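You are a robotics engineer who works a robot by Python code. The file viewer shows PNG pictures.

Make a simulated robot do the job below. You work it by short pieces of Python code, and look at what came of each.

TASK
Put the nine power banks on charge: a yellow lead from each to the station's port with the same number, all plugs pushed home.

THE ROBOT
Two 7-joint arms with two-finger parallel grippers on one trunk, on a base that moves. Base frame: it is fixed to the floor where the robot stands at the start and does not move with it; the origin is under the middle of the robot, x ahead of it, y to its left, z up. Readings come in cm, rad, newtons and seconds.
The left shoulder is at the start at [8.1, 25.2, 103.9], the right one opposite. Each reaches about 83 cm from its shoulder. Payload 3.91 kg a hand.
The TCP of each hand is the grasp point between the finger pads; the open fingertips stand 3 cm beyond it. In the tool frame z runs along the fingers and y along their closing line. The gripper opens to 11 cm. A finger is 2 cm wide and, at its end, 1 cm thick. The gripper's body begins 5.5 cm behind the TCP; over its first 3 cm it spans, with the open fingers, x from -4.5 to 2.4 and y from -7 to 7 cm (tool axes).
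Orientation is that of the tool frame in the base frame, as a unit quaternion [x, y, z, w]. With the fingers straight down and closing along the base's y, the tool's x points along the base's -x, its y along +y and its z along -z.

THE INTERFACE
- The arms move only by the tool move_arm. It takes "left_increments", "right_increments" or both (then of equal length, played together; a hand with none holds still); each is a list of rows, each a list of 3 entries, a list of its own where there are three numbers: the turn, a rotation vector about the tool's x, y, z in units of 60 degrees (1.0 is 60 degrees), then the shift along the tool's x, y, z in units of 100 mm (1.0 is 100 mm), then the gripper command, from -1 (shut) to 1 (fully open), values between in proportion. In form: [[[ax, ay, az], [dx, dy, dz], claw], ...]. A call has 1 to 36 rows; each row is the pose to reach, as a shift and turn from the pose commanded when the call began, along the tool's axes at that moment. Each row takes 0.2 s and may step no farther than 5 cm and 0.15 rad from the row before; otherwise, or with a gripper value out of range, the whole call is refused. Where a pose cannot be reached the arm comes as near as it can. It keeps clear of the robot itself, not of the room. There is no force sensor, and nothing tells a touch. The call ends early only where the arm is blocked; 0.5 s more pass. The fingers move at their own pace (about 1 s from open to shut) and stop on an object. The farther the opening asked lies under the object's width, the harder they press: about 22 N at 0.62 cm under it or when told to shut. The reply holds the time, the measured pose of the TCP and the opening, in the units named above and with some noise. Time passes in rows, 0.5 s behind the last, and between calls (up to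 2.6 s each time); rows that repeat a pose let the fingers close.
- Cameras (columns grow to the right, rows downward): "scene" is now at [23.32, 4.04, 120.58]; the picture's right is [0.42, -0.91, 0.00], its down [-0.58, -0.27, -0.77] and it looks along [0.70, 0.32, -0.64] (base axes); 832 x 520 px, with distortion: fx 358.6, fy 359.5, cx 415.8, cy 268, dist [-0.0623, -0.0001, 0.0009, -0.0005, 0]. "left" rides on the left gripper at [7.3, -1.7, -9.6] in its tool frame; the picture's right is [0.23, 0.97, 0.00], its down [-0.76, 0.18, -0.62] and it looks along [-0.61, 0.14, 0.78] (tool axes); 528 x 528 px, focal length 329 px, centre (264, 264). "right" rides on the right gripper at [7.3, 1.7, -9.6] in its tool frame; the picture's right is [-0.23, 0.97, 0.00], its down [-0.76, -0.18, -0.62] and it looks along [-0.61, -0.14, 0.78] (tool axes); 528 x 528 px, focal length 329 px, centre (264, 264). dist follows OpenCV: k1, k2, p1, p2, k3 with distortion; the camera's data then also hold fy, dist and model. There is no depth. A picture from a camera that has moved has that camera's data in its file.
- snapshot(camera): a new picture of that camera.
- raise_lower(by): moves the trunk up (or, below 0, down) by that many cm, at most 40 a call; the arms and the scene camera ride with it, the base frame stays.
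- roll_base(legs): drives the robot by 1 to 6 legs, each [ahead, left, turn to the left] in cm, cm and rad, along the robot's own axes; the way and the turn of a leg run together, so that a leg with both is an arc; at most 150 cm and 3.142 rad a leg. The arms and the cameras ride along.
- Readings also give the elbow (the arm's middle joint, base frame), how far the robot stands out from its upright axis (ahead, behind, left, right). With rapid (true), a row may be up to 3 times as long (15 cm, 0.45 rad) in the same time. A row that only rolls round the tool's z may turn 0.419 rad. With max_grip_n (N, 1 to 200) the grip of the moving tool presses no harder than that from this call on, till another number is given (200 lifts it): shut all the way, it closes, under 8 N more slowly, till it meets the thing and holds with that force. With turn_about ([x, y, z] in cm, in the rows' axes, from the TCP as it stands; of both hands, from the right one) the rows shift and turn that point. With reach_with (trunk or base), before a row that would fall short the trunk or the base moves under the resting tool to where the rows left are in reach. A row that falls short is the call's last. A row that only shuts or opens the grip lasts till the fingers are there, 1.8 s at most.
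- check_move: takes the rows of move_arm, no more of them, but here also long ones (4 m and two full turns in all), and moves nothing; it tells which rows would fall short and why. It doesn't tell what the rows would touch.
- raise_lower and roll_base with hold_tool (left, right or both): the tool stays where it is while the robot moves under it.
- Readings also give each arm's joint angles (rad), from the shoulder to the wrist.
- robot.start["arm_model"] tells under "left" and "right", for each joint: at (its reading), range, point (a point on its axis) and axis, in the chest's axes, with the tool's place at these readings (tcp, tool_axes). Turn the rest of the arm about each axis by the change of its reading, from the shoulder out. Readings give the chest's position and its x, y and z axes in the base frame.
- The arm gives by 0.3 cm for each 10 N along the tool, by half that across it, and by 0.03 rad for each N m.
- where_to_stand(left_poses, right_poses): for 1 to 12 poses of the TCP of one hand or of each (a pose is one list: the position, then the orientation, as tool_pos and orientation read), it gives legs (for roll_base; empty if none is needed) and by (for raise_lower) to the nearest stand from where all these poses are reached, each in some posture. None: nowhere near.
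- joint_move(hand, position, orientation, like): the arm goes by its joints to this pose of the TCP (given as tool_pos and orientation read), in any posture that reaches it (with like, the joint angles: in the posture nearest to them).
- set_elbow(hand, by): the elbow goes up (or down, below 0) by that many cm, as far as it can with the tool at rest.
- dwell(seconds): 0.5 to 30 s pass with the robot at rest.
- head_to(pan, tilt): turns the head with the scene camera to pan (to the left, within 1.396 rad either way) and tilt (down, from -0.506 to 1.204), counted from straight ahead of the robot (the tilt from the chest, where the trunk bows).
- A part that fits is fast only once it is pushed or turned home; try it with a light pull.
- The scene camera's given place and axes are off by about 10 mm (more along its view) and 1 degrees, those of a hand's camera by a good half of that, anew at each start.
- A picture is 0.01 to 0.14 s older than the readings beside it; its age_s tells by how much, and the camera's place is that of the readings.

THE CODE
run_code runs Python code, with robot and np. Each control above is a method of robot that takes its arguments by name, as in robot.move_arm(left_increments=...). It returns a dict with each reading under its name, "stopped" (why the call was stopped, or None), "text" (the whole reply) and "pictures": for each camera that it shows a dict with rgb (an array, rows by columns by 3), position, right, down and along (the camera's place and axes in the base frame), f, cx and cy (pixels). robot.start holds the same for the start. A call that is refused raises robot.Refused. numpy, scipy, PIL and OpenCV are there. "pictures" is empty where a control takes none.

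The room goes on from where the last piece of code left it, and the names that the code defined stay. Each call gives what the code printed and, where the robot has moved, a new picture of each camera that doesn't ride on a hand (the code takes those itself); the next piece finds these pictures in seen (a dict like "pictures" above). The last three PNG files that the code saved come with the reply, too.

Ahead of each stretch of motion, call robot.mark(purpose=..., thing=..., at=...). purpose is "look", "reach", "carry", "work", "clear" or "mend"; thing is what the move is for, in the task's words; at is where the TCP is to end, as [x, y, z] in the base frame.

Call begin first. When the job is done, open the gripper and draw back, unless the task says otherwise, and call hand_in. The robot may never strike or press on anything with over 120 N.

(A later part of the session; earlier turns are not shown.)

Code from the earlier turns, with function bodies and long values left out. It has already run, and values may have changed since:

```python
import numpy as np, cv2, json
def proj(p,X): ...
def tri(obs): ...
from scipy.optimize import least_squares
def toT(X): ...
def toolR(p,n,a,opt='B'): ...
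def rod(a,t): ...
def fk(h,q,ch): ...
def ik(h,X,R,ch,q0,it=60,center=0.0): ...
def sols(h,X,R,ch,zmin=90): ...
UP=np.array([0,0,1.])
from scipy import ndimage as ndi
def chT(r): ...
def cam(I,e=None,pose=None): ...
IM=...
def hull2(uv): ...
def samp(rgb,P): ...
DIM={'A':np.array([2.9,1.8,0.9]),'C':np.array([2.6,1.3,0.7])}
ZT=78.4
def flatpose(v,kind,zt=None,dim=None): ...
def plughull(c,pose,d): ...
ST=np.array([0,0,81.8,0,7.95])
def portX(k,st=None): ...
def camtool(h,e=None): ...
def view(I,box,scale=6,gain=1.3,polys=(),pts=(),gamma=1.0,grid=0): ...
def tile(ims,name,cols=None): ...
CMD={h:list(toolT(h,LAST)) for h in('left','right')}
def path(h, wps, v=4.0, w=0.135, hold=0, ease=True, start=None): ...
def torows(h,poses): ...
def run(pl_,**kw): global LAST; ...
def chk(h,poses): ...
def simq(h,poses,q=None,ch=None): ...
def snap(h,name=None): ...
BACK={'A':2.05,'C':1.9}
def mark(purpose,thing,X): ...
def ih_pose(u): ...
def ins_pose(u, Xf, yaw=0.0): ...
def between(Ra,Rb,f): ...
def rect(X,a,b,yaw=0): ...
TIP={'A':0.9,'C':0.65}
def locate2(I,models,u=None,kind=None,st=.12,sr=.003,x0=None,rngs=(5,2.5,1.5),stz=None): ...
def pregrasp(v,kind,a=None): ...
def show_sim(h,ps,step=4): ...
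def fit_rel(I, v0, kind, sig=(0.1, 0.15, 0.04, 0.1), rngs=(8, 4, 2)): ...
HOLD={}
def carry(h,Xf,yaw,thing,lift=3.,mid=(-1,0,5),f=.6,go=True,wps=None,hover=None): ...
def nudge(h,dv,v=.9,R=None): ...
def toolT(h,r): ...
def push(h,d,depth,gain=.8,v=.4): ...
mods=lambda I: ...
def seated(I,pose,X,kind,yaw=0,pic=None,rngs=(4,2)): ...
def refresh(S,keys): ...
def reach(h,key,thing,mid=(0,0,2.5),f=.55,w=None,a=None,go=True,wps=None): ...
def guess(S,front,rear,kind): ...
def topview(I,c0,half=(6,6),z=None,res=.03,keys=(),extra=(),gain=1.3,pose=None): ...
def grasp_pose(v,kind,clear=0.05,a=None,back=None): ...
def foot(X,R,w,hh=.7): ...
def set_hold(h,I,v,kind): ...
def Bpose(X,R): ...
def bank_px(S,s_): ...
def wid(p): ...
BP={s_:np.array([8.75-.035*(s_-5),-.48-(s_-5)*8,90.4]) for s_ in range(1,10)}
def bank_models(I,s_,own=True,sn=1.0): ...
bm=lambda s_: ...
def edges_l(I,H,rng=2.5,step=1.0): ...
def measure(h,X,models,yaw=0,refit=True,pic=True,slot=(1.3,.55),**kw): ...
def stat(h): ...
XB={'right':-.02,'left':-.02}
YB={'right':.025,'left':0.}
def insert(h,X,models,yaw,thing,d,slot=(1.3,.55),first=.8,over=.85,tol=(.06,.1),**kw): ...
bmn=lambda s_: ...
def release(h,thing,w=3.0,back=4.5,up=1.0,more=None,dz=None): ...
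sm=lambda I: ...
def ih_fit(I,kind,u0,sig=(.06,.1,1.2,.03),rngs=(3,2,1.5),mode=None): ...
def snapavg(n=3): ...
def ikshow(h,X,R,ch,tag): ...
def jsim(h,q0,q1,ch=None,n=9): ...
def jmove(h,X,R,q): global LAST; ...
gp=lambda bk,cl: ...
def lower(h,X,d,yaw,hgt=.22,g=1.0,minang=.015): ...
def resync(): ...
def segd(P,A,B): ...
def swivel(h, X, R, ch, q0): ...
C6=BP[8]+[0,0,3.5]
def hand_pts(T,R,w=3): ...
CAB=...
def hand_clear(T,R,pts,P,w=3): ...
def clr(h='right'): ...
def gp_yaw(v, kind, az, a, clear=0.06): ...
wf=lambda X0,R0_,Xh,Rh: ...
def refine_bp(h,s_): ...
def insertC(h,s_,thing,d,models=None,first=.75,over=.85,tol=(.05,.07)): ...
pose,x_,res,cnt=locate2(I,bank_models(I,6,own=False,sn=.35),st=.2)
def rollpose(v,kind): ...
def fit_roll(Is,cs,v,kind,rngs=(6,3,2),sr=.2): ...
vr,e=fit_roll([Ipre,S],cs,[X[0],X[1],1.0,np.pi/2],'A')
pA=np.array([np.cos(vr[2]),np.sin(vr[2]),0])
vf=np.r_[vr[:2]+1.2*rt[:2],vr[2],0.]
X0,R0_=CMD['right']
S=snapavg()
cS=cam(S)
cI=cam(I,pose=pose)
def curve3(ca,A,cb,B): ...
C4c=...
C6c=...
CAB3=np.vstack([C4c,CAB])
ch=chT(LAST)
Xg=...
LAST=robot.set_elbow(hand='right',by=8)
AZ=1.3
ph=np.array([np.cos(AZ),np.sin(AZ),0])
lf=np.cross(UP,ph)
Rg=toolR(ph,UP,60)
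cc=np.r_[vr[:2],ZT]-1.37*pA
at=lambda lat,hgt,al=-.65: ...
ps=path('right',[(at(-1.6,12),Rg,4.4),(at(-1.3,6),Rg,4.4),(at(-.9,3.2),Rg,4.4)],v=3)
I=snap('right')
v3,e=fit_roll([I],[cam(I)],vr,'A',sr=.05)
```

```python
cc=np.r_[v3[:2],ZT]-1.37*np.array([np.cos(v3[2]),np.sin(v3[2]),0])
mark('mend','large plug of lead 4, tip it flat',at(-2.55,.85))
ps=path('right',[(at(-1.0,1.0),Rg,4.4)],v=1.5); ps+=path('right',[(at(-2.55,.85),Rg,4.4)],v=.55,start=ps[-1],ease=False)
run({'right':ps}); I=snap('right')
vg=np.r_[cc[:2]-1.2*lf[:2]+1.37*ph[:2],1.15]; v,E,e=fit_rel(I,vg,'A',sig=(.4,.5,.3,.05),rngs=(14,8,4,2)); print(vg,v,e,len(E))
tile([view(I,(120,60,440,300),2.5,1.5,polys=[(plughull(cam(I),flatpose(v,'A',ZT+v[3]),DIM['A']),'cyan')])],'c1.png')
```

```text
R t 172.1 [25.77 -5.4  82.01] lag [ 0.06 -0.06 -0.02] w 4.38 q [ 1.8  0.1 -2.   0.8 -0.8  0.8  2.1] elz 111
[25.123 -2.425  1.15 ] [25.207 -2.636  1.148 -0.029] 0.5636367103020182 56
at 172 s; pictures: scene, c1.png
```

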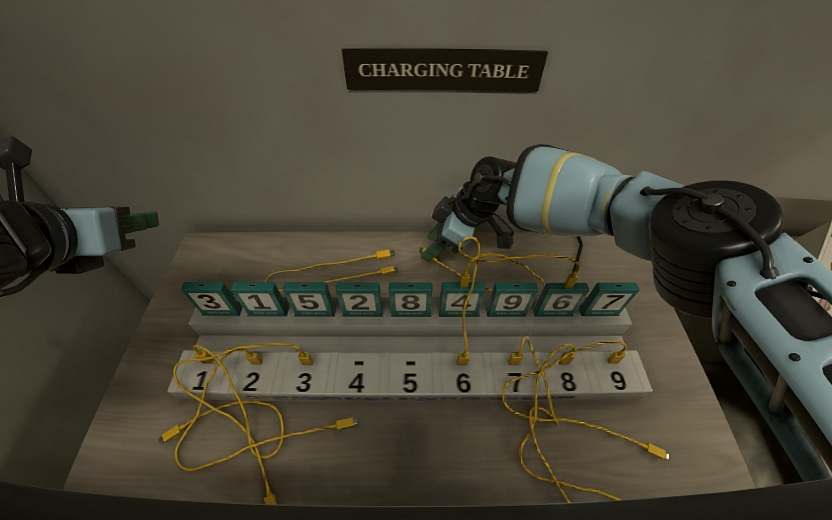

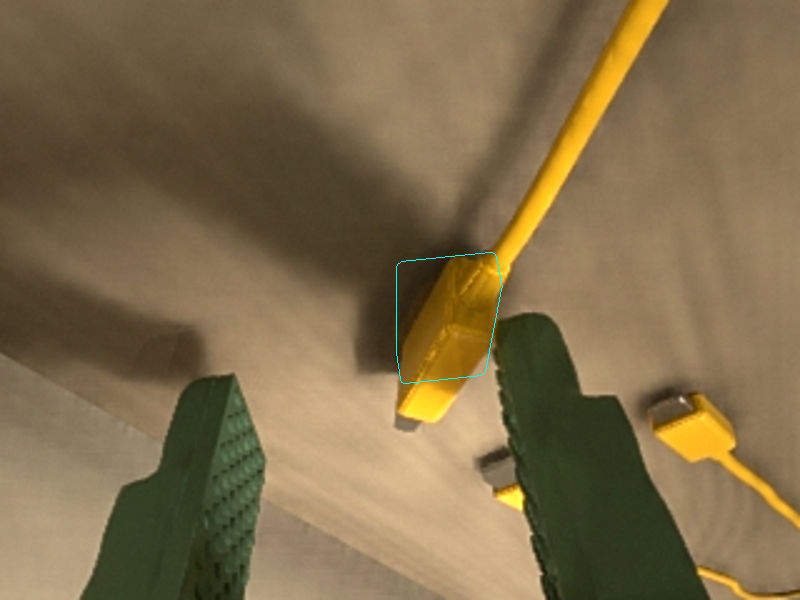

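```python
DIM['E']=DIM['A'][[0,2,1]]; TIP['E']=.9; BACK['E']=2.05; DIM['F']=DIM['C'][[0,2,1]]; TIP['F']=.65; BACK['F']=1.9
import inspect
def handmask(I,u=None,kind=None):
    m=np.zeros((528,528),np.uint8); c=camtool(I.cam)
    cv2.fillPoly(m,[np.array([[0,366],[528,295],[528,528],[0,528]] if I.cam=='right' else [[0,302],[528,374],[528,528],[0,528]])],1)
    for s in(-1,1):
        for z0,z1,t in((1.,3.05,1.1),(-5.5,1.3,1.6)):
            P=np.array([[x_,s*(I.w/2+y),z] for x_ in(-1.03,1.03) for y in(0,t) for z in(z0,z1)]); cv2.fillConvexPoly(m,np.round(hull2(proj(c,P))-.5).astype(np.int32),1)
    if u is not None:
        pose=ih_pose(u); a,b={'A':(.6,.22),'C':(.42,.13),'E':(.22,.9),'F':(.13,.6)}[kind]
        cv2.fillConvexPoly(m,np.round(plughull(c,pose,DIM[kind])-.5).astype(np.int32),1)
        P=pose[0]+np.array([[x_,y,z] for x_ in(0,TIP[kind]) for y in(-a,a) for z in(-b*.6,b*.6)])@pose[1].T; cv2.fillConvexPoly(m,np.round(hull2(proj(c,P))-.5).astype(np.int32),1)
    return m>0
v,E,e=fit_rel(I,np.array([25.2,-2.5,.95]),'E',sig=(.2,.4,.2,.05),rngs=(12,6,3,2)); print(v,e,len(E))
tile([view(I,(220,120,380,260),4,1.5,polys=[(plughull(cam(I),flatpose(v,'E',ZT+v[3]),DIM['E']),'cyan')])],'c1.png')
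ch=chT(LAST); Xg,Rg,v2=gp_yaw(v,'E',1.27,52); q,e,pts=ik('right',Xg,Rg,ch,LAST['right_joint angles']); print(Xg,q.round(2),segd(C6,pts[3],pts[5]),hand_clear(Xg,Rg,pts,CAB3).round(1))
uE=np.array([3.2,-2.1,52,0]); Xi,Ri=ins_pose(uE,portX(4),np.pi/2+ST[3])
for m_,q,el in sols('right',Xi,Ri,ch,92):
    T,R,pts,_=fk('right',q,ch); print(round(m_,2),q.round(2),el.round(0),pts[5].round(1),hand_clear(T,R,pts,np.array([BP[6]+[0,0,3.5],BP[6]+[-.7,0,0],BP[5]+[-.7,0,0],portX(6)+[0,0,3.8],portX(7)+[0,0,3.8],[6.7,0,83.5],portX(5)]),.8).round(1))
```

```text
[25.711 -2.867  0.795 -0.132] 0.7719527685157023 114
[24.113 -5.472 80.987] [ 1.79  0.27 -1.99  0.95 -0.81  0.61  2.12] 8.32708180099835 [ 7.3  5.8  4.9  3.5  2.7  2.1  1.8  2.   3.6  6.3  4.7  3.3  2.   0.9  0.6  2.4  3.3  1.1 -1.2 -0.8]
0.68 [ 1.49  0.49 -1.63  1.83 -1.79  0.53 -0.35] [ -7. -39. 103.] [ 0.6 -9.6 96.3] [2.8 3.8 2.  3.7 6.5 2.6 3.2]
0.31 [ 1.99  0.31 -2.25  1.83  0.29 -0.02 -2.04] [ -2. -34. 115.] [ 0.6 -9.6 96.3] [2.8 3.8 2.  3.7 7.  2.6 3.2]
at 172 s; pictures: c1.png
```

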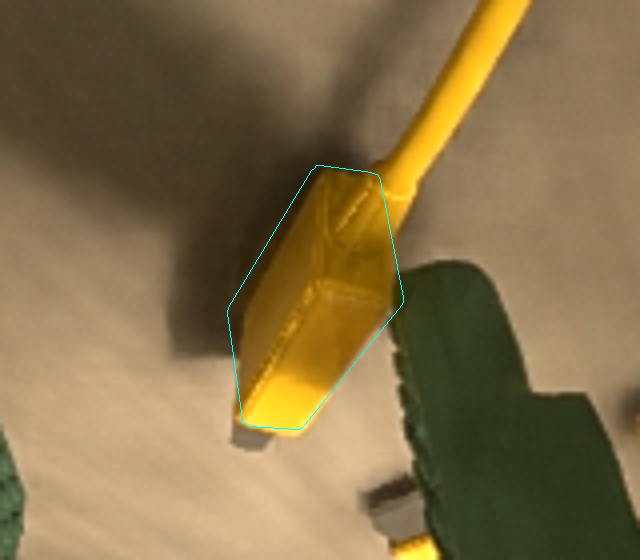

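```python
v=np.array([25.62,-2.8,.85,-.02]); Xg,Rg,v2=gp_yaw(v,'E',1.24,55,.08)
q,e,pts=ik('right',Xg,Rg,ch,LAST['right_joint angles']); print(segd(C6,pts[3],pts[5]))
mark('reach','rear yellow lead for number 4, large plug',Xg)
ps=path('right',[(Xg+[0,0,.7],between(CMD['right'][1],Rg,.7),3.6),(Xg,Rg,3.0)],v=1.2,w=.05); run({'right':ps+[(Xg,Rg,0.)]}); clr()
I=snap('right'); set_hold('right',I,v2,'E')
u,E,e=ih_fit(I,'E',HOLD['right']['u'],sig=(.25,.2,1.5,.03),rngs=(6,4,2,1.5),mode='l'); print(u,e,len(E))
tile([view(I,(200,140,340,270),4.5,1.6,gamma=.8,polys=[(plughull(camtool('right'),ih_pose(HOLD['right']['u']),DIM['E']),'red'),(plughull(camtool('right'),ih_pose(u),DIM['E']),'cyan')],pts=[(E,'blue')],grid=10)],'c1.png')
```

```text
9.415490988471966
R t 174.1 [24.16 -5.34 81.13] lag [ 0.08  0.01 -0.05] w 0.82 q [ 1.8  0.2 -2.   1.  -0.8  0.6  2.2] elz 111
  C6 9.3 el [ -2. -31. 111.] cable -0.4 max x 29.1
in hand [ 3.183 -1.972 54.937  0.   ] lateral 0.07
[ 3.11  -2.022 55.014 -0.004] 0.36652904104785555 46
at 174 s; pictures: scene, c1.png
```

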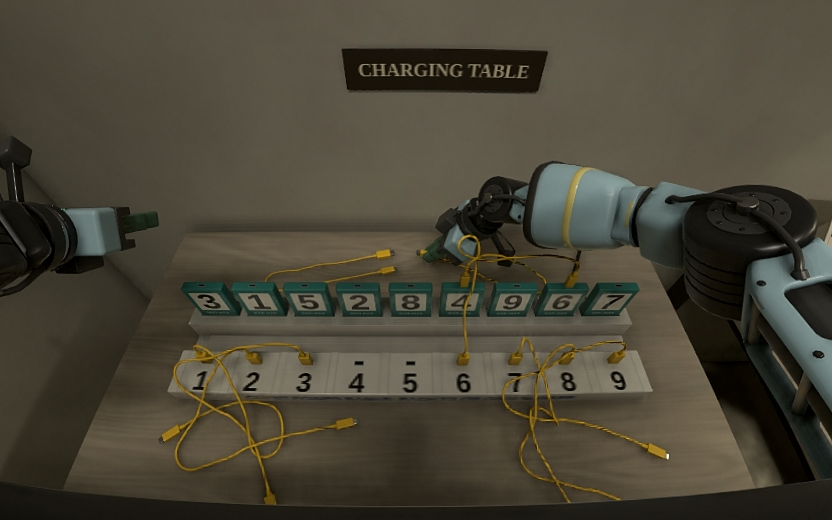

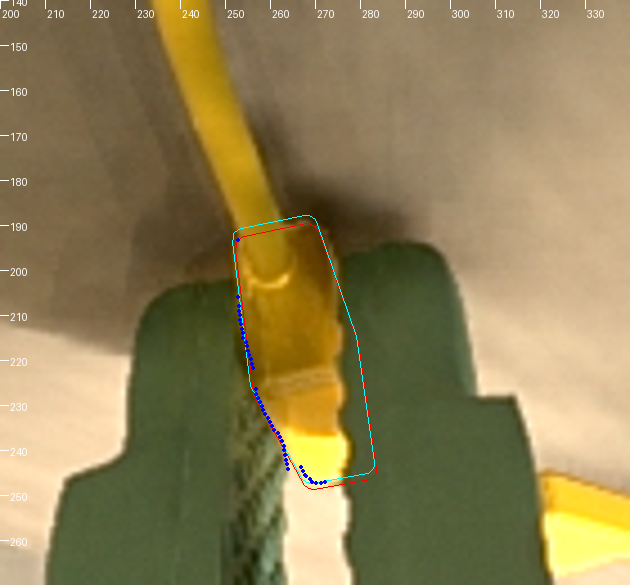

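```python
HOLD['right']['u']=np.array([3.15,-2.0,55.,0]); YS=np.pi/2+ST[3]
Xh,Rh=ins_pose(HOLD['right']['u'],portX(4)+[0,.1,2.6],YS); X0,R0_=CMD['right']
Rz=lambda a:rod(UP,a); Rm=lambda f,g:between(R0_,Rh@Rz(np.pi),f)@Rz(-np.pi*g)
wp=[(X0+[.3,0,5],R0_,None),(X0+[.3,.5,15],Rm(0,.02),None),(np.array([20,-3.5,102.5]),Rm(.1,.2),None),(np.array([10,-3,103.]),Rm(.3,.55),None),(np.array([1.5,-.5,99]),Rm(.6,.85),None),(Xh+[-.5,-.5,4.5],Rm(.9,.98),None),(Xh,Rh,None)]
ps=path('right',wp,v=3.5,w=.135); show_sim('right',ps)
OB=np.vstack([CAB,C4c[:7],[BP[j]+[0,0,0] for j in range(3,9)],[C6,BP[6]+[0,0,3.5]]])
for p_,(q,e,pts) in list(zip(ps,simq('right',ps)))[::3]: cl=hand_clear(p_[0],p_[1],pts,OB,.8); print(p_[0].round(1),q.round(1),'elz',pts[3][2].round(0),'cable',cl[:17].min().round(1),'rigid',cl[17:].min().round(1),'maxx',hand_pts(p_[0],p_[1],.8)[:,0].max().round(1))
```

```text
rows 31 max err 0.0 min margin 0.38 max dq 0.22 end q [ 1.4   0.51 -1.48  1.87 -1.78  0.61 -0.4 ] el [ -9. -39. 101.] wr [  1. -10.  98.] | right hand would fall short: row 28, 29, 30, 31 (row 28: joint 6, 7 at its end (1 is at the shoulder); short by 1.2 cm and 2.81 rad; another posture of the arm reaches the last pose; with reach_with the robot looks for a place from which the rows are in reach)
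[24.2 -5.4 82.6] [ 1.8  0.3 -1.9  1.  -1.   0.6  2.3] elz 111.0 cable 0.1 rigid 3.7 maxx 29.1
[24.4 -5.1 92.7] [ 2.   0.4 -1.8  1.2 -1.1  0.8  2.5] elz 116.0 cable 2.9 rigid 8.7 maxx 29.3
[ 22.7  -4.1 100.5] [ 2.   0.4 -1.7  1.3 -1.2  0.9  2.3] elz 118.0 cable 8.0 rigid 11.5 maxx 27.4
[ 19.1  -3.4 102.6] [ 2.   0.5 -1.6  1.5 -1.4  1.   2.1] elz 117.0 cable 8.1 rigid 11.4 maxx 25.6
[ 15.6  -3.3 102.9] [ 1.9  0.6 -1.5  1.6 -1.5  1.   1.8] elz 115.0 cable 6.8 rigid 10.2 maxx 24.2
[ 11.9  -3.1 103. ] [ 1.9  0.6 -1.4  1.8 -1.5  1.   1.5] elz 114.0 cable 6.0 rigid 8.7 maxx 21.1
[  8.3  -2.8 102.8] [ 1.8  0.7 -1.4  1.9 -1.6  1.   1.1] elz 113.0 cable 5.7 rigid 8.3 maxx 17.4
[  4.3  -2.  101.4] [ 1.8  0.7 -1.4  2.1 -1.7  0.9  0.8] elz 111.0 cable 5.5 rigid 8.7 maxx 13.6
[ 1.6 -0.6 99.1] [ 1.7  0.7 -1.4  2.1 -1.8  0.9  0.5] elz 109.0 cable 5.7 rigid 7.2 maxx 9.5
[ 0.3  4.  93.6] [ 1.5  0.6 -1.5  2.  -1.9  0.7  0. ] elz 105.0 cable 6.1 rigid 5.8 maxx 6.0
[ 0.7  5.4 87. ] [ 1.4  0.5 -1.5  1.9 -1.8  0.6 -0.4] elz 101.0 cable 2.5 rigid 2.7 maxx 6.3
at 175 s; pictures: scene
```

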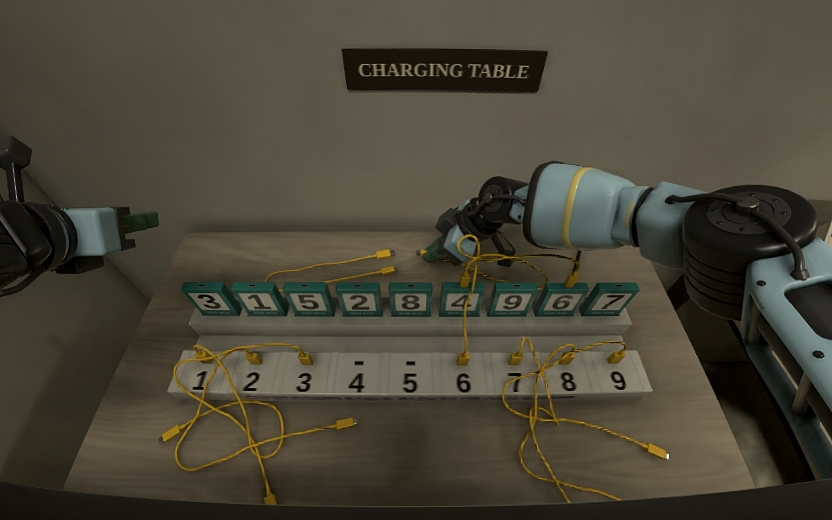

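```python
S=snapavg(); IM['S20']=S; I=snap('right')
tile([view(S,(0,0,832,520),2,1.2)],'c1.png'); tile([view(I,(0,0,528,528),1.5,1.2)],'c2.png')
o=simq('right',ps)
for i,(a,p) in enumerate(zip(o,ps)): print(i+1,p[0].round(1),a[0].round(2),a[2][3].round(0),round(a[1],4))
print(chk('right',ps))
print(robot.check_move(right_increments=torows('right',ps[:24])))
```

```text
1 [24.2 -5.4 82.6] [ 1.81  0.28 -1.94  1.   -1.    0.65  2.32] [ -2. -32. 111.] 0.0
2 [24.4 -5.4 85.7] [ 1.85  0.31 -1.88  1.06 -1.08  0.7   2.39] [ -2. -33. 112.] 0.0
3 [24.4 -5.3 89.2] [ 1.9   0.34 -1.85  1.12 -1.12  0.75  2.44] [ -2. -34. 114.] 0.0
4 [24.4 -5.1 92.7] [ 1.95  0.36 -1.82  1.16 -1.13  0.79  2.47] [ -2. -35. 116.] 0.0
5 [24.4 -4.8 96.2] [ 2.    0.37 -1.79  1.19 -1.14  0.84  2.46] [ -2. -35. 117.] 0.0
6 [23.8 -4.5 98.7] [ 2.02  0.39 -1.74  1.23 -1.17  0.88  2.37] [ -2. -35. 118.] 0.0
7 [ 22.7  -4.1 100.5] [ 2.02  0.41 -1.69  1.29 -1.22  0.91  2.3 ] [ -3. -36. 118.] 0.0
8 [ 21.4  -3.7 101.8] [ 2.02  0.44 -1.64  1.36 -1.26  0.93  2.23] [ -3. -37. 118.] 0.0
9 [ 20.2  -3.5 102.5] [ 2.01  0.46 -1.6   1.42 -1.31  0.95  2.14] [ -3. -38. 118.] 0.0
10 [ 19.1  -3.4 102.6] [ 1.98  0.49 -1.56  1.48 -1.36  0.96  2.05] [ -4. -39. 117.] 0.0
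11 [ 18.   -3.4 102.7] [ 1.95  0.51 -1.52  1.54 -1.4   0.97  1.96] [ -4. -39. 117.] 0.0
12 [ 16.8  -3.3 102.8] [ 1.93  0.53 -1.49  1.59 -1.43  0.98  1.86] [ -4. -40. 116.] 0.0
13 [ 15.6  -3.3 102.9] [ 1.91  0.55 -1.46  1.65 -1.46  0.98  1.76] [ -5. -41. 115.] 0.0
14 [ 14.4  -3.2 102.9] [ 1.89  0.57 -1.44  1.7  -1.49  0.98  1.66] [ -5. -41. 115.] 0.0
15 [ 13.1  -3.2 103. ] [ 1.87  0.59 -1.42  1.75 -1.51  0.99  1.56] [ -5. -42. 114.] 0.0
16 [ 11.9  -3.1 103. ] [ 1.86  0.6  -1.41  1.8  -1.53  0.99  1.45] [ -6. -42. 114.] 0.0
17 [ 10.7  -3.1 103. ] [ 1.84  0.62 -1.4   1.84 -1.54  0.99  1.35] [ -6. -43. 114.] 0.0
18 [  9.6  -3.  103. ] [ 1.83  0.63 -1.39  1.89 -1.56  0.98  1.24] [ -6. -43. 113.] 0.0
19 [  8.3  -2.8 102.8] [ 1.81  0.65 -1.38  1.94 -1.58  0.97  1.14] [ -6. -43. 113.] 0.0
20 [  6.9  -2.6 102.5] [ 1.79  0.67 -1.38  1.99 -1.61  0.95  1.04] [ -7. -44. 113.] 0.0
21 [  5.6  -2.3 102. ] [ 1.77  0.68 -1.38  2.03 -1.64  0.93  0.94] [ -7. -44. 112.] 0.0
22 [  4.3  -2.  101.4] [ 1.75  0.68 -1.38  2.07 -1.67  0.91  0.83] [ -7. -44. 111.] 0.0
23 [  3.2  -1.6 100.7] [ 1.73  0.69 -1.38  2.1  -1.7   0.89  0.72] [ -8. -44. 111.] 0.0
24 [  2.2  -1.1 100. ] [ 1.7   0.68 -1.39  2.12 -1.73  0.87  0.6 ] [ -8. -44. 110.] 0.0
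25 [ 1.6 -0.6 99.1] [ 1.68  0.68 -1.4   2.13 -1.75  0.85  0.47] [ -8. -44. 109.] 0.0
26 [ 1.1  0.5 97.9] [ 1.64  0.66 -1.41  2.12 -1.78  0.82  0.34] [ -8. -44. 108.] 0.0
27 [ 0.6  2.3 96. ] [ 1.6   0.61 -1.43  2.09 -1.83  0.77  0.21] [ -7. -42. 107.] 0.0
28 [ 0.3  4.  93.6] [ 1.54  0.57 -1.46  2.04 -1.86  0.72  0.04] [ -7. -41. 105.] 0.0
29 [ 0.3  5.1 90.5] [ 1.48  0.54 -1.48  1.97 -1.85  0.65 -0.17] [ -8. -40. 103.] 0.0
30 [ 0.6  5.3 87.9] [ 1.43  0.52 -1.49  1.9  -1.8   0.61 -0.33] [ -8. -40. 101.] 0.0
31 [ 0.7  5.4 87. ] [ 1.4   0.51 -1.48  1.87 -1.78  0.61 -0.4 ] [ -9. -39. 101.] 0.0
right hand would fall short: row 28, 29, 30, 31 (row 28: joint 6, 7 at its end (1 is at the shoulder); short by 1.2 cm and 2.81 rad; another posture of the arm reaches the last pose; with reach_with the robot looks for a place from which the rows are in reach)
{'stopped': None, 'text': 'every row is in reach', 'every row is in reach': '', 'pictures': {}}
at 175 s; pictures: scene, c1.png, c2.png
```

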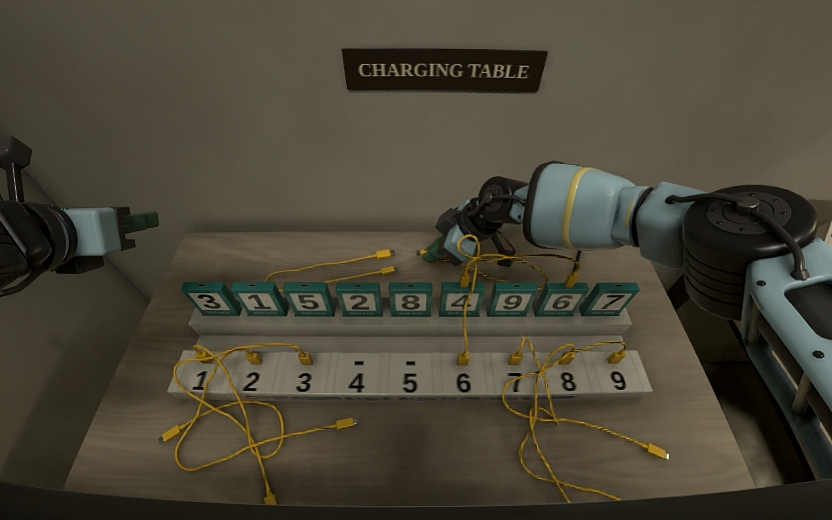

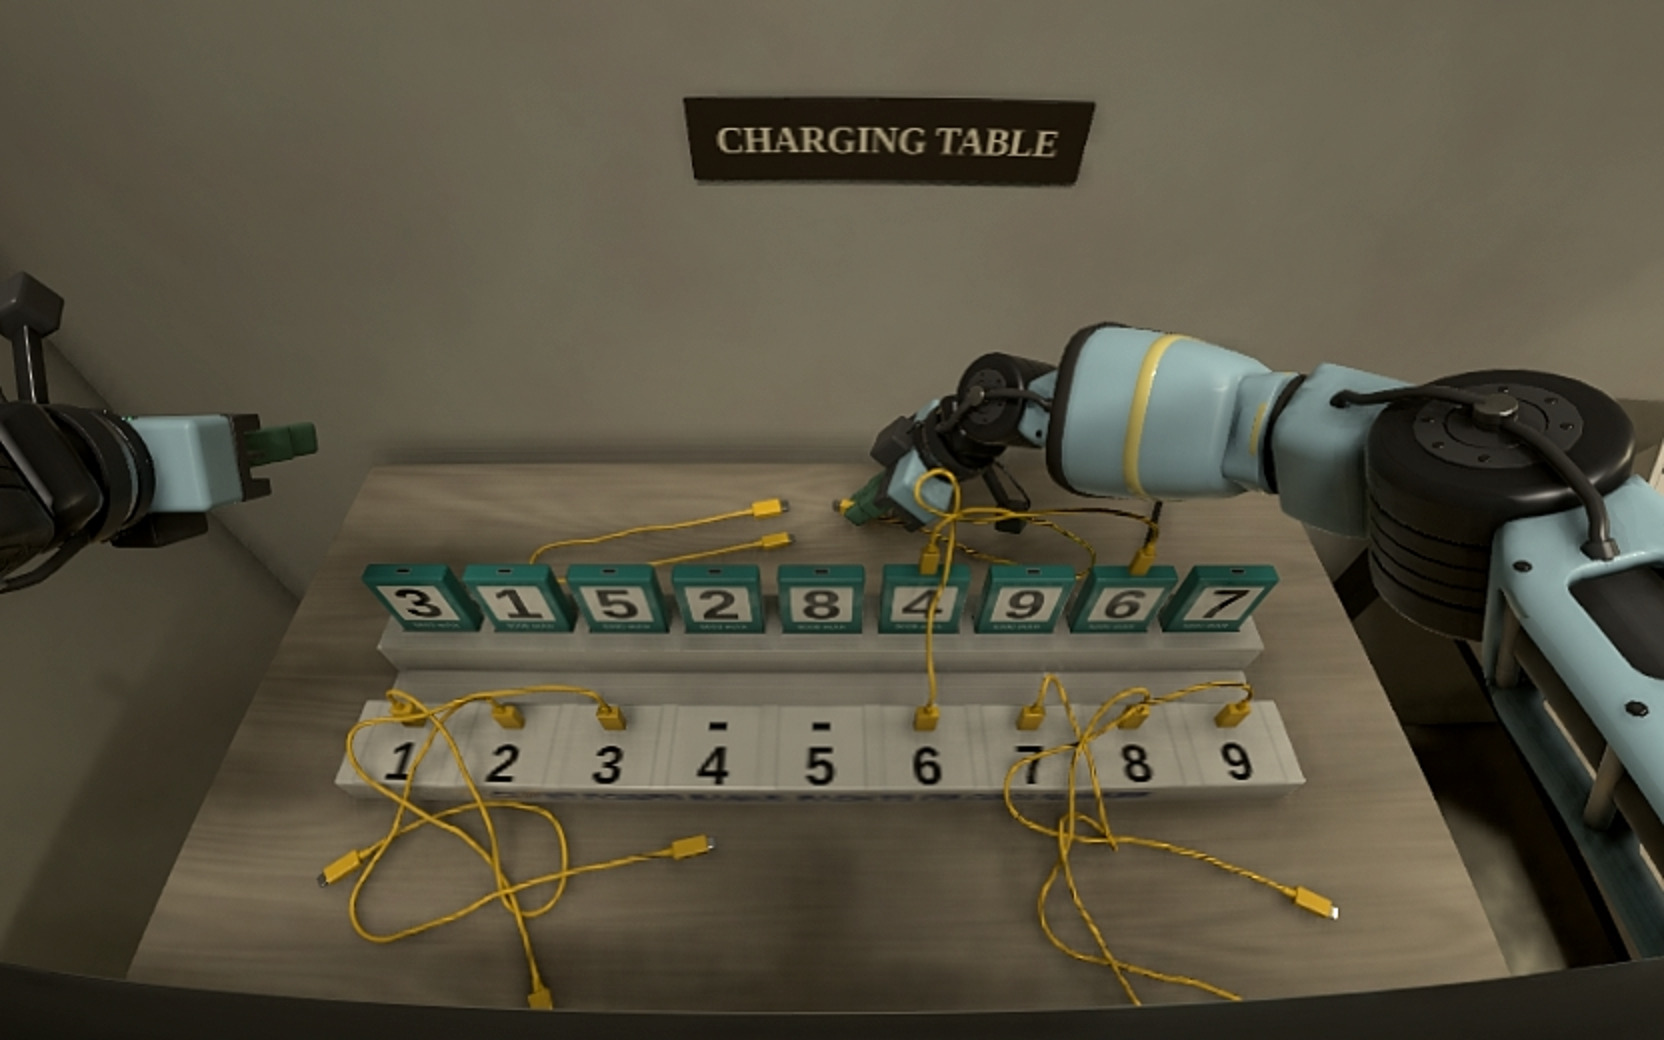

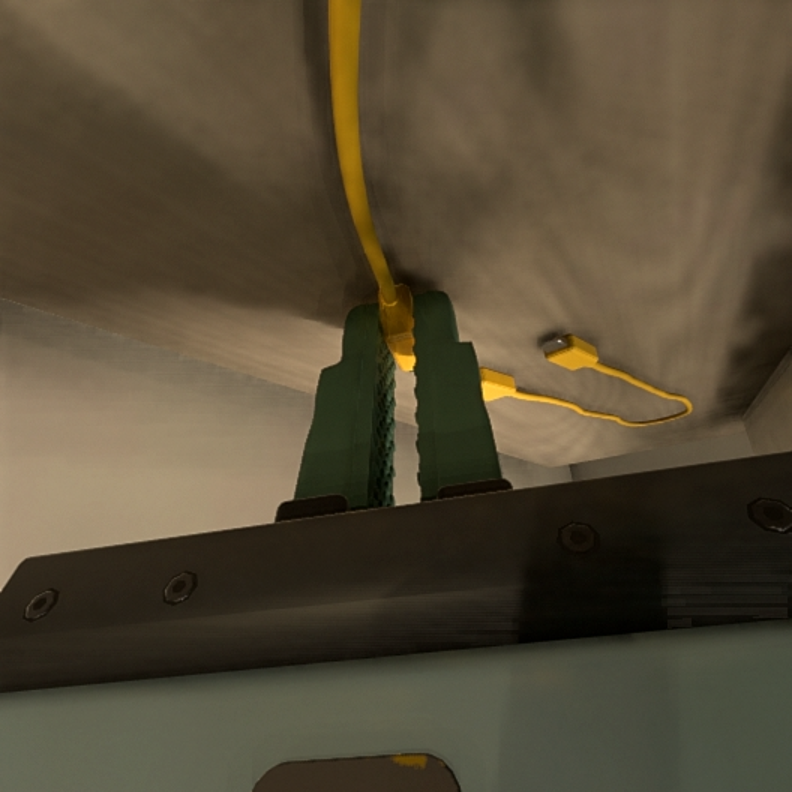

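```python
p1=path('right',wp[:4]+[(ps[21][0],ps[21][1],None)],v=3.5,w=.125); show_sim('right',p1)
if 'every row' in chk('right',p1):
    mark('carry','large plug of the lead for power bank 4',ins_pose(HOLD['right']['u'],portX(4),YS)[0]); run({'right':p1})
    I=snap('right'); tile([view(I,(0,0,528,528),1.5,1.2)],'c2.png'); print(LAST['right_elbow'],toT(LAST['right_elbow']))
```

```text
rows 25 max err 0.0 min margin 0.44 max dq 0.09 end q [ 1.74  0.68 -1.37  2.07 -1.68  0.92  0.83] el [ -7. -44. 111.] wr [  2. -15. 115.] | every row is in reach
R t 180.1 [  4.21  -2.06 101.44] lag [-0.1  -0.1   0.01] w 0.81 q [ 2.2  0.7 -1.9  2.1 -1.5  0.5  0.8] elz 122
[90.31, -6.25, 122.1] [ -6.809 -43.92  122.1  ]
at 180 s; pictures: scene, c2.png
```

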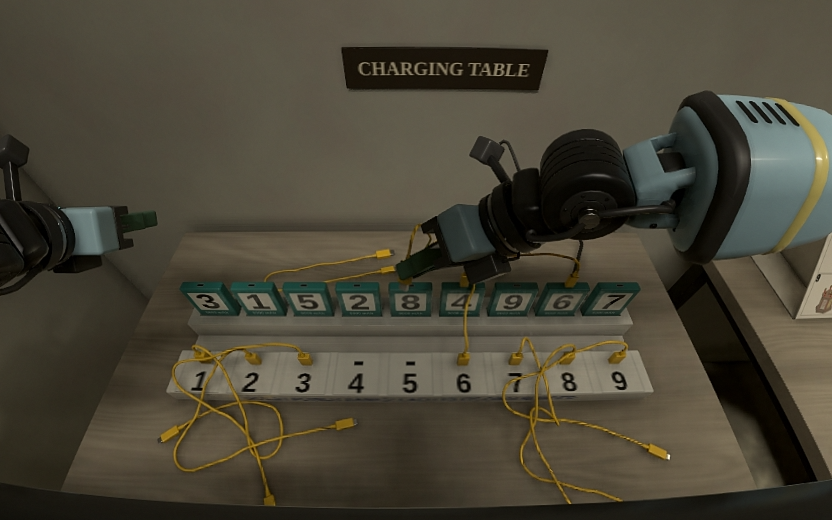

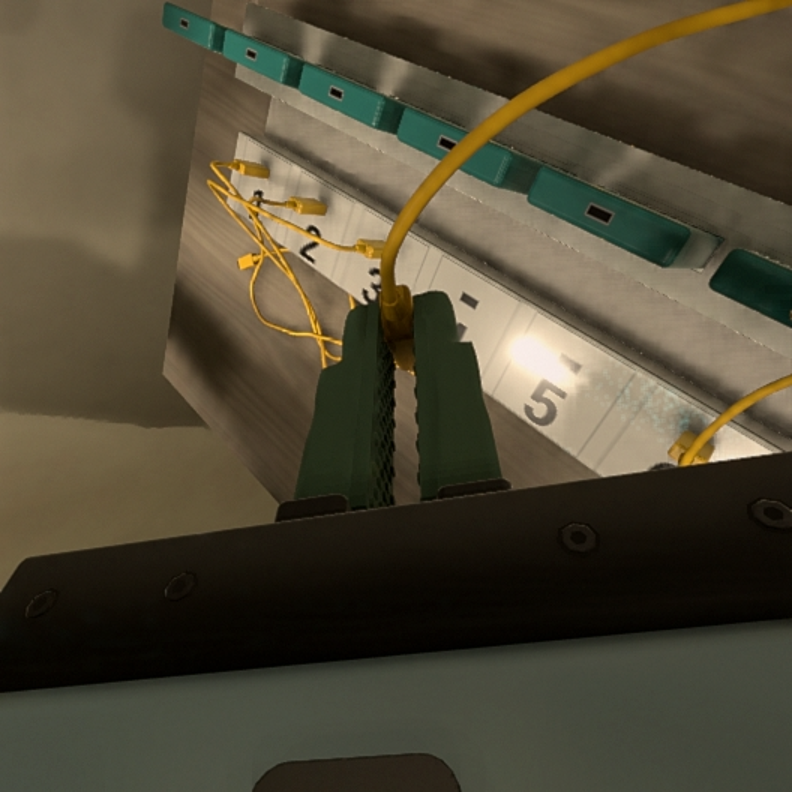

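```python
ch=chT(LAST); q0=LAST['right_joint angles']
Xj=Xh+[-.3,-.6,5.0]; Rj=between(Rh,wp[5][1],.5)
qj,e,pts=ik('right',Xj,Rj,ch,[1.5,.55,-1.48,2,-1.85,.66,-.2],center=.15); print(qj,e,pts[3],pts[5])
jsim('right',q0,qj)
for q,pts in swivel('right',Xh,Rh,ch,qj)[::3]: print(q.round(2),pts[3].round(0),pts[5].round(0))
print(CAB.round(1)[::3])
```

```text
[ 1.497  0.55  -1.452  1.987 -1.808  0.678 -0.206] 2.040190367064459e-06 [ -7.755 -40.441 103.319] [  0.106 -10.598 103.155]
0.0 tip [ 5.  0. 99.] cam [ 10.  -8. 111.] wr [  2. -15. 115.] el [ -7. -44. 122.]
0.12 tip [ 4.  1. 98.] cam [  9.  -6. 110.] wr [  2. -14. 113.] el [ -6. -43. 120.]
0.25 tip [ 3.  2. 97.] cam [  9.  -4. 109.] wr [  2. -14. 112.] el [ -6. -43. 118.]
0.38 tip [ 3.  3. 96.] cam [  8.  -3. 108.] wr [  1. -13. 110.] el [ -6. -43. 115.]
0.5 tip [ 2.  4. 95.] cam [  7.  -2. 107.] wr [  1. -12. 109.] el [ -6. -42. 113.]
0.62 tip [ 2.  5. 93.] cam [  6.  -1. 106.] wr [  1. -12. 108.] el [ -6. -42. 110.]
0.75 tip [ 1.  6. 92.] cam [  5.   0. 105.] wr [  1. -11. 106.] el [ -6. -41. 108.]
0.88 tip [ 1.  7. 91.] cam [  3.   1. 105.] wr [  0. -11. 105.] el [ -7. -41. 106.]
1.0 tip [ 0.  7. 90.] cam [  2.   1. 103.] wr [  0. -11. 103.] el [ -8. -40. 103.]
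[ 1.39  0.52 -1.46  1.88 -1.79  0.62 -0.4 ] [ -9. -39. 100.] [  1. -10.  98.]
[ 1.21  0.48 -1.24  1.88 -1.85  0.8  -0.47] [-12. -38.  96.] [  1. -10.  98.]
[ 1.03  0.4  -1.02  1.88 -1.93  0.98 -0.55] [-15. -36.  92.] [  1. -10.  98.]
[ 0.87  0.29 -0.81  1.88 -2.02  1.16 -0.64] [-18. -33.  89.] [  1. -10.  98.]
[ 0.74  0.14 -0.63  1.88 -2.13  1.34 -0.74] [-21. -29.  86.] [  1. -10.  98.]
[ 0.64 -0.03 -0.46  1.88 -2.25  1.52 -0.87] [-24. -23.  85.] [  1. -10.  98.]
[ 0.56 -0.21 -0.31  1.88 -2.39  1.67 -1.01] [-27. -18.  85.] [  1. -10.  98.]
[ 1.39  0.52 -1.46  1.88 -1.79  0.62 -0.4 ] [ -9. -39. 100.] [  1. -10.  98.]
[ 1.59  0.52 -1.7   1.88 -1.72  0.44 -0.33] [ -6. -39. 105.] [  1. -10.  98.]
[ 1.77  0.48 -1.92  1.88 -1.67  0.26 -0.27] [ -4. -38. 110.] [  1. -10.  98.]
[ 1.95  0.4  -2.14  1.88 -1.62  0.07 -0.18] [ -3. -36. 114.] [  1. -10.  98.]
[ 2.    0.36 -2.21  1.88 -1.79  0.01  0.03] [ -2. -35. 116.] [  1. -10.  98.]
[ 2.    0.36 -2.21  1.88 -2.04  0.    0.28] [ -2. -35. 116.] [  1. -10.  98.]
[ 2.01  0.36 -2.21  1.88 -2.3   0.    0.54] [ -2. -35. 116.] [  1. -10.  98.]
[ 2.01  0.36 -2.21  1.88 -2.55  0.    0.79] [ -2. -35. 116.] [  1. -10.  98.]
[ 2.01  0.36 -2.22  1.88 -2.81  0.    1.05] [ -2. -35. 116.] [  1. -10.  98.]
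[[ 12.7 -10.1  93.1]
 [ 18.3  -9.5  92.7]
 [ 12.5 -13.   93.3]
 [ 10.5 -23.5  96. ]]
at 180 s; pictures: none, as the robot has not moved
```

```python
jmove('right',Xj,Rj,qj)
p2=path('right',[(Xh,Rh,None)],v=2.5); show_sim('right',p2)
I=snap('right'); tile([view(I,(0,0,528,528),1.5,1.2)],'c2.png')
```

```text
R t 182.4 [ 0.51  4.8  91.92] lag [ 0.1   0.03 -0.08] w 0.81 q [ 1.5  0.5 -1.4  2.  -1.8  0.7 -0.2] elz 103
rows 4 max err 0.0 min margin 0.54 max dq 0.07 end q [ 1.36  0.51 -1.43  1.88 -1.8   0.65 -0.41] el [ -9. -39. 100.] wr [  1. -10.  98.] | every row is in reach
at 182 s; pictures: scene, c2.png
```

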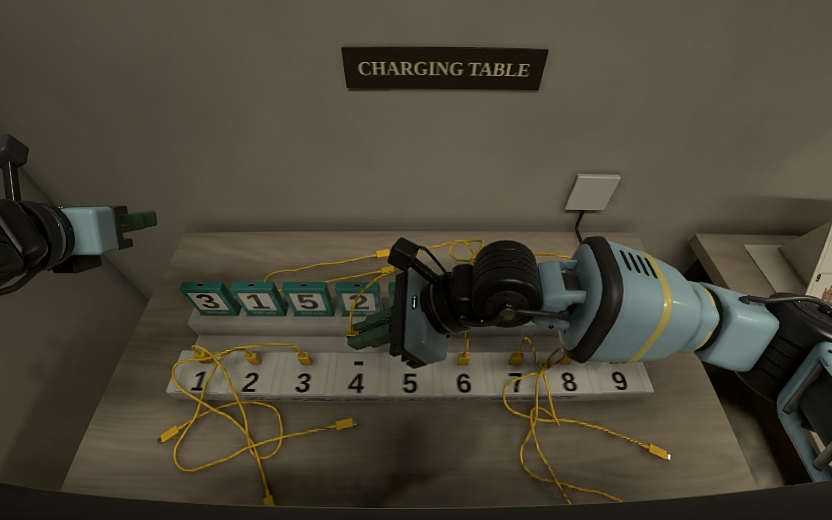

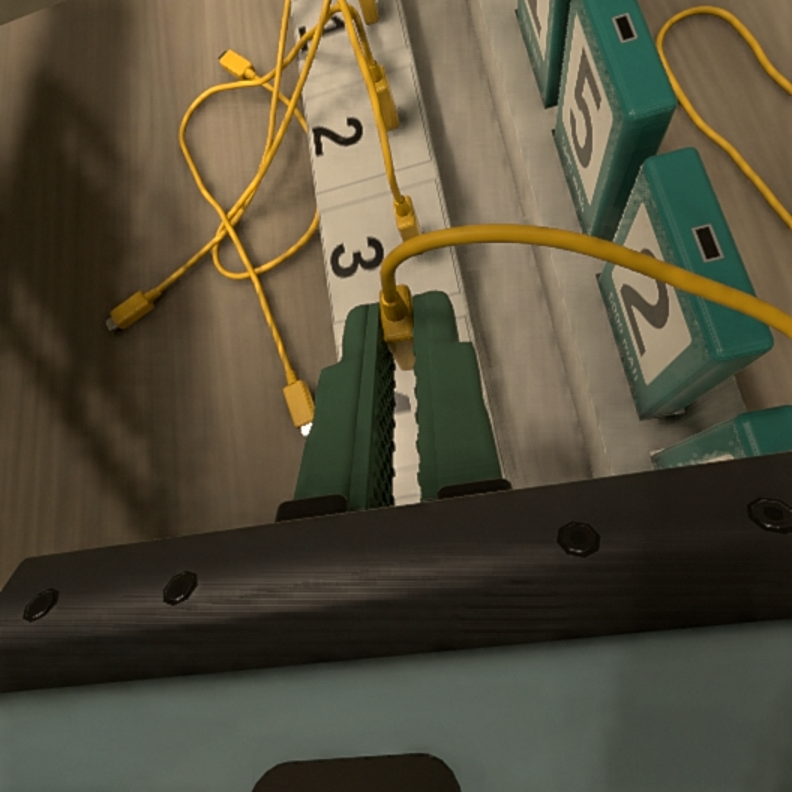

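```python
IM['E1']=I; u0=np.array(HOLD['right']['u'],float)
c=camtool('right'); H0=plughull(c,ih_pose(u0),DIM['E']); m=H0.mean(0)
u,E,e=ih_fit(I,'E',u0,sig=(.15,.15,2,.03),mode='c'); print(u,len(E),e)
H1=plughull(c,ih_pose(u),DIM['E'])
pose,x_,res,cnt=locate2(I,sm(I),u,'E',st=.2); print(x_,res[1],cnt)
tile([view(I,(m[0]-35,m[1]-45,m[0]+35,m[1]+65),8,1.4,gamma=.8),view(I,(m[0]-35,m[1]-45,m[0]+35,m[1]+65),8,1.4,gamma=.8,polys=[(H0,'red'),(H1,'cyan'),(proj(cam(I,pose=pose),rect(portX(4),1.3,.55,ST[3])),'red')],pts=[(E,'blue')]),view(I,(150,0,400,360),2.3,1.1,pts=[(res[0],'red')])],'c1.png')
```

```text
[ 2.542 -1.53  58.944  0.066] 56 0.4239769086025207
[-0.049 -0.041  0.048  0.     0.    -0.002] 0.11762517407802162 [0, 37, 82, 84, 2]
at 182 s; pictures: c1.png
```

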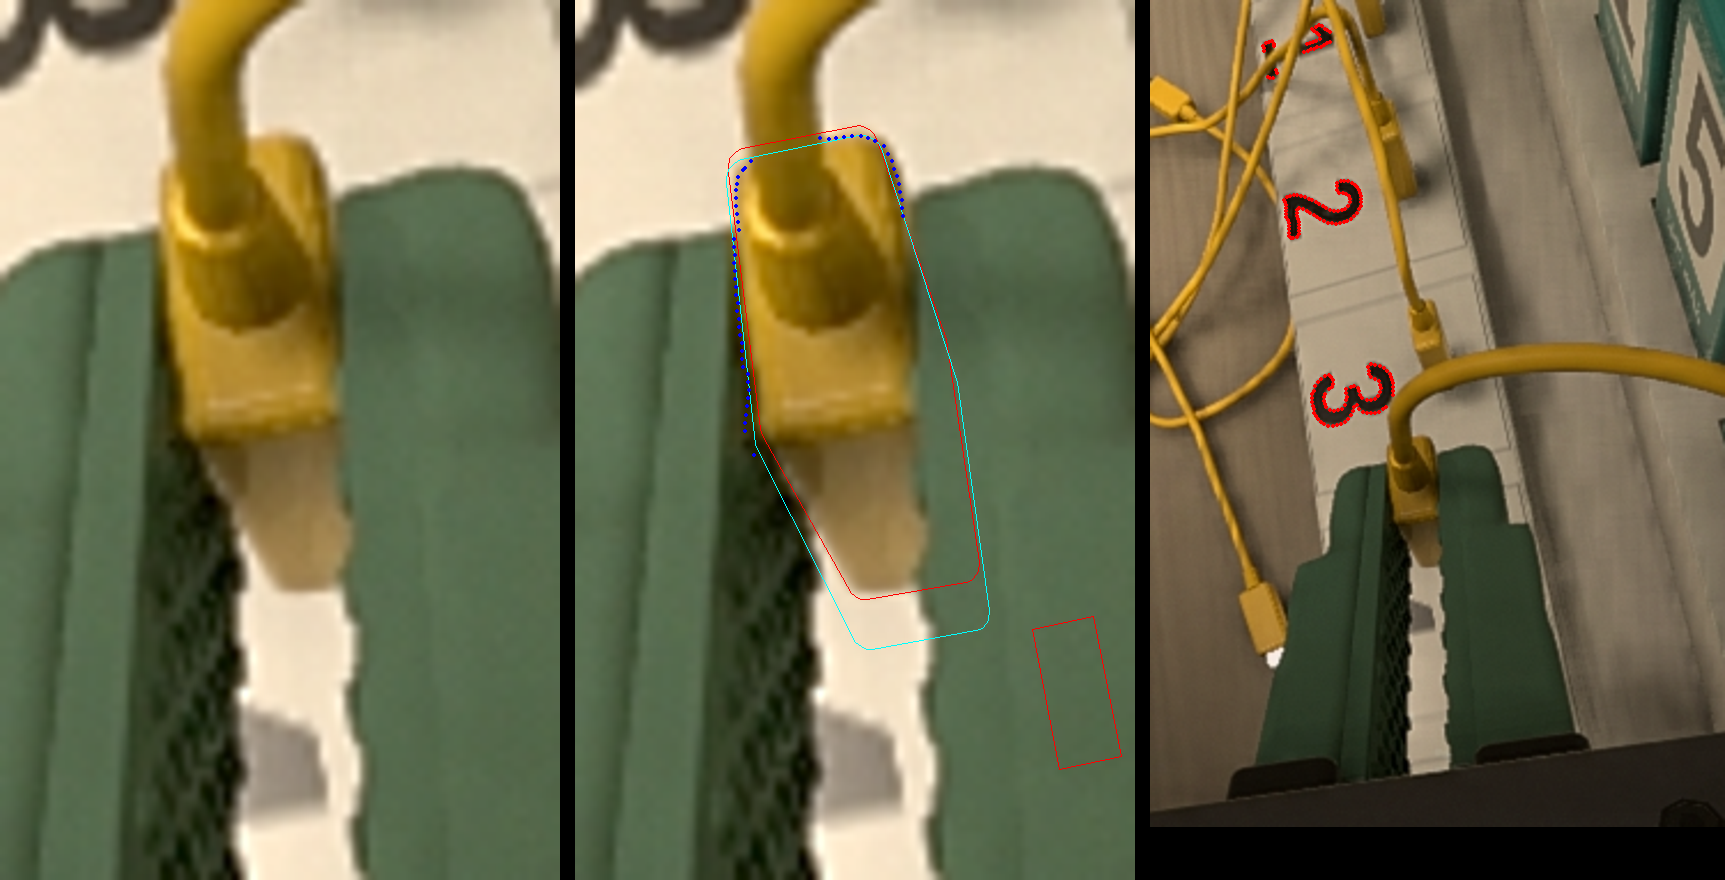

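```python
def e_fit(I,u0,sig=(.15,.06,1.,.02),pic=True):
    c=camtool(I.cam); L,W,Tk=DIM['E']; u=np.array(u0,float)
    def feats(u):
        X,R=ih_pose(u); r=.03
        return [X+R@np.array(a) for a in([-L+r,-.2*SGN,-Tk/2+r],[-L+r,0,Tk/2-r],[-r,.12*SGN,Tk/2-r])]
    F=feats(u); obs=[]
    for j,P in enumerate(F):
        p=proj(c,P); tg=proj(c,P+[0,.05,0])-p; tg/=np.linalg.norm(tg); n=np.array([-tg[1],tg[0]]); n*=np.sign(n[1])
        t=np.arange(-5,5.01,.25); Q=p+n*t[:,None,None]+tg*np.linspace(-2,2,5)[None,:,None]; C=samp(I.rgb,Q).mean(1)
        g=C[:,2] ; d=np.abs(np.gradient(ndi.gaussian_filter1d(g,2))); k=d.argmax(); w=np.clip(d-d.max()*.5,0,None); tt=(w*t).sum()/w.sum(); obs.append((p+n*tt,n)); print(j,round(tt,2),end='; ')
    f=lambda x:np.r_[[((proj(c,P)-q)@n)/s for P,(q,n),s in zip(feats(x),obs,(.5,.8,.4))],(x-u0)/sig]
    s=least_squares(f,u,x_scale=[1,1,20,1]); print(s.x,s.fun.round(2)); return s.x,obs
for SGN in(1,-1):
    X_,R_=ih_pose(u0); print(SGN,proj(c,X_+R_@np.array([-2.7,-.2*SGN,-.8])),proj(c,X_+R_@np.array([0,.12*SGN,.8])))
SGN=-1 if proj(c,X_+R_@np.array([-2.7,.2,-.8]))[0]>proj(c,X_+R_@np.array([-2.7,-.2,-.8]))[0] else 1
u,obs=e_fit(I,u0); H1=plughull(c,ih_pose(u),DIM['E'])
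S=snapavg(); IM['S21']=S; cs=cam(S); Xp,Rp=ih_pose(u); Tw=pose[0]+pose[1]@Xp; Rw=pose[1]@Rp; Hs=plughull(cs,(Tw,Rw),DIM['E']); ms=Hs.mean(0)
tile([view(I,(m[0]-35,m[1]-45,m[0]+35,m[1]+65),8,1.4,gamma=.8,polys=[(H0,'red'),(H1,'cyan')],pts=[(np.array([o[0] for o in obs]),'blue')]),view(S,(ms[0]-30,ms[1]-35,ms[0]+40,ms[1]+45),11,1.6,gamma=.8,polys=[(Hs,'cyan'),(proj(cs,rect(portX(4),1.3,.55,ST[3])),'red')])],'c1.png')
```

```text
1 [256.241 191.338] [278.315 246.467]
-1 [265.672 189.406] [273.38  247.347]
0 0.77; 1 0.01; 2 -0.26; [ 3.219 -2.023 54.69   0.   ] [-0.65  0.45  0.44  0.46 -0.39 -0.31  0.  ]
at 182 s; pictures: c1.png
```

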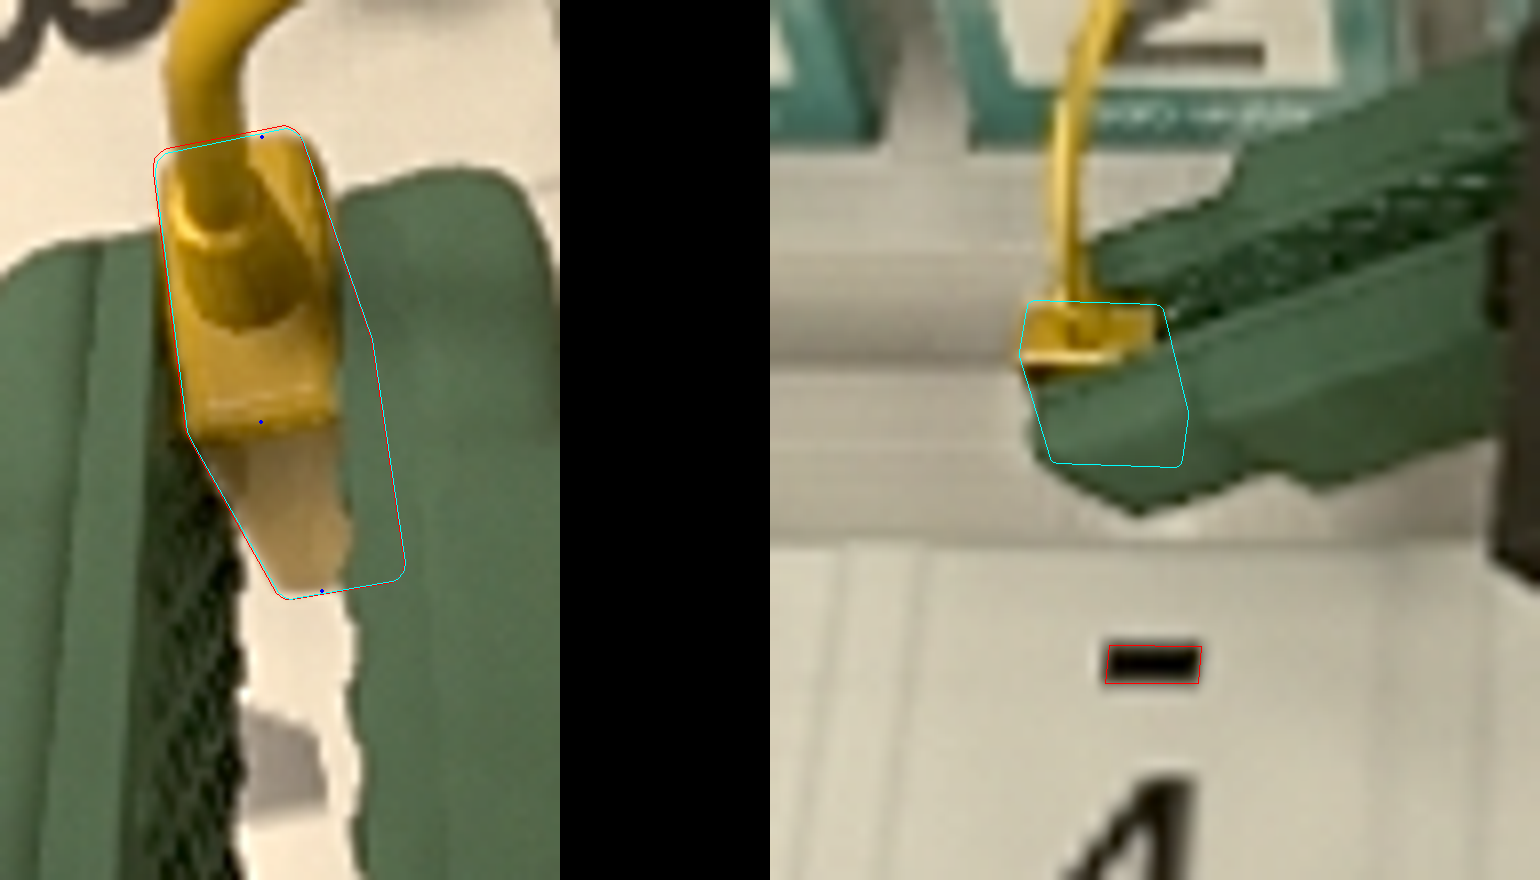

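```python
_ih_fit=ih_fit
def ih_fit(I,kind,u0,**kw):
    if kind=='E':
        u,obs=e_fit(I,np.array(u0,float),sig=(.1,.04,.7,.02)); return u,obs,0.
    return _ih_fit(I,kind,u0,**kw)
XB0=dict(XB);YB0=dict(YB); XB['right']=-.025; YB['right']=-.02
HOLD['right']['u']=u.copy(); HOLD['right']['u0']=u.copy()
Xh,Rh=ins_pose(u,portX(4)+[0,0,.9+.9],YS); off=pose[0]-CMD['right'][0]; print(off)
p2=path('right',[(Xh-.6*off,Rh,None)],v=2.2); show_sim('right',p2); run({'right':p2})
d=measure('right',portX(4),sm,YS,slot=(.55,1.3),st=.15)
def scene_chk(h,X,slot,yaw,name='c2.png'):
    H=HOLD[h]; S=snapavg(); cs=cam(S); Xp,Rp=ih_pose(H['u']); pose=H['pose']; Hs=plughull(cs,(pose[0]+pose[1]@Xp,pose[1]@Rp),DIM[H['kind']]); ms=Hs.mean(0)
    b=(ms[0]-30,ms[1]-25,ms[0]+30,ms[1]+35); tile([view(S,b,11,1.6,gamma=.8),view(S,b,11,1.6,gamma=.8,polys=[(Hs,'cyan'),(proj(cs,rect(X,*slot,yaw)),'red')])],name); return S
scene_chk('right',portX(4),(1.3,.55),ST[3]);
```

```text
[ 0.049 -0.011 -0.028]
rows 5 max err 0.0 min margin 0.54 max dq 0.06 end q [ 1.35  0.51 -1.43  1.87 -1.8   0.65 -0.42] el [-10. -39.  99.] wr [  1. -10.  97.] | every row is in reach
R t 183.7 [ 0.66  5.25 86.48] lag [-0.02 -0.02  0.19] w 0.81 q [ 1.4  0.5 -1.5  1.9 -1.8  0.6 -0.4] elz 100
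0 0.11; 1 -0.79; 2 -0.29; [ 3.234 -2.036 54.749  0.   ] [-0.57  0.67  0.27  0.15 -0.31  0.08  0.  ]
  TIP-PORT [0.006 0.035 1.056] axis [-0.    -0.003] yaw -0.001 | du [ 0.02 -0.01  0.06  0.  ] e0.00 n3 | corr [ 0.05  0.04 -0.03] 0.11 [0, 82, 86, 0]
at 184 s; pictures: scene, c1.png, c2.png
```

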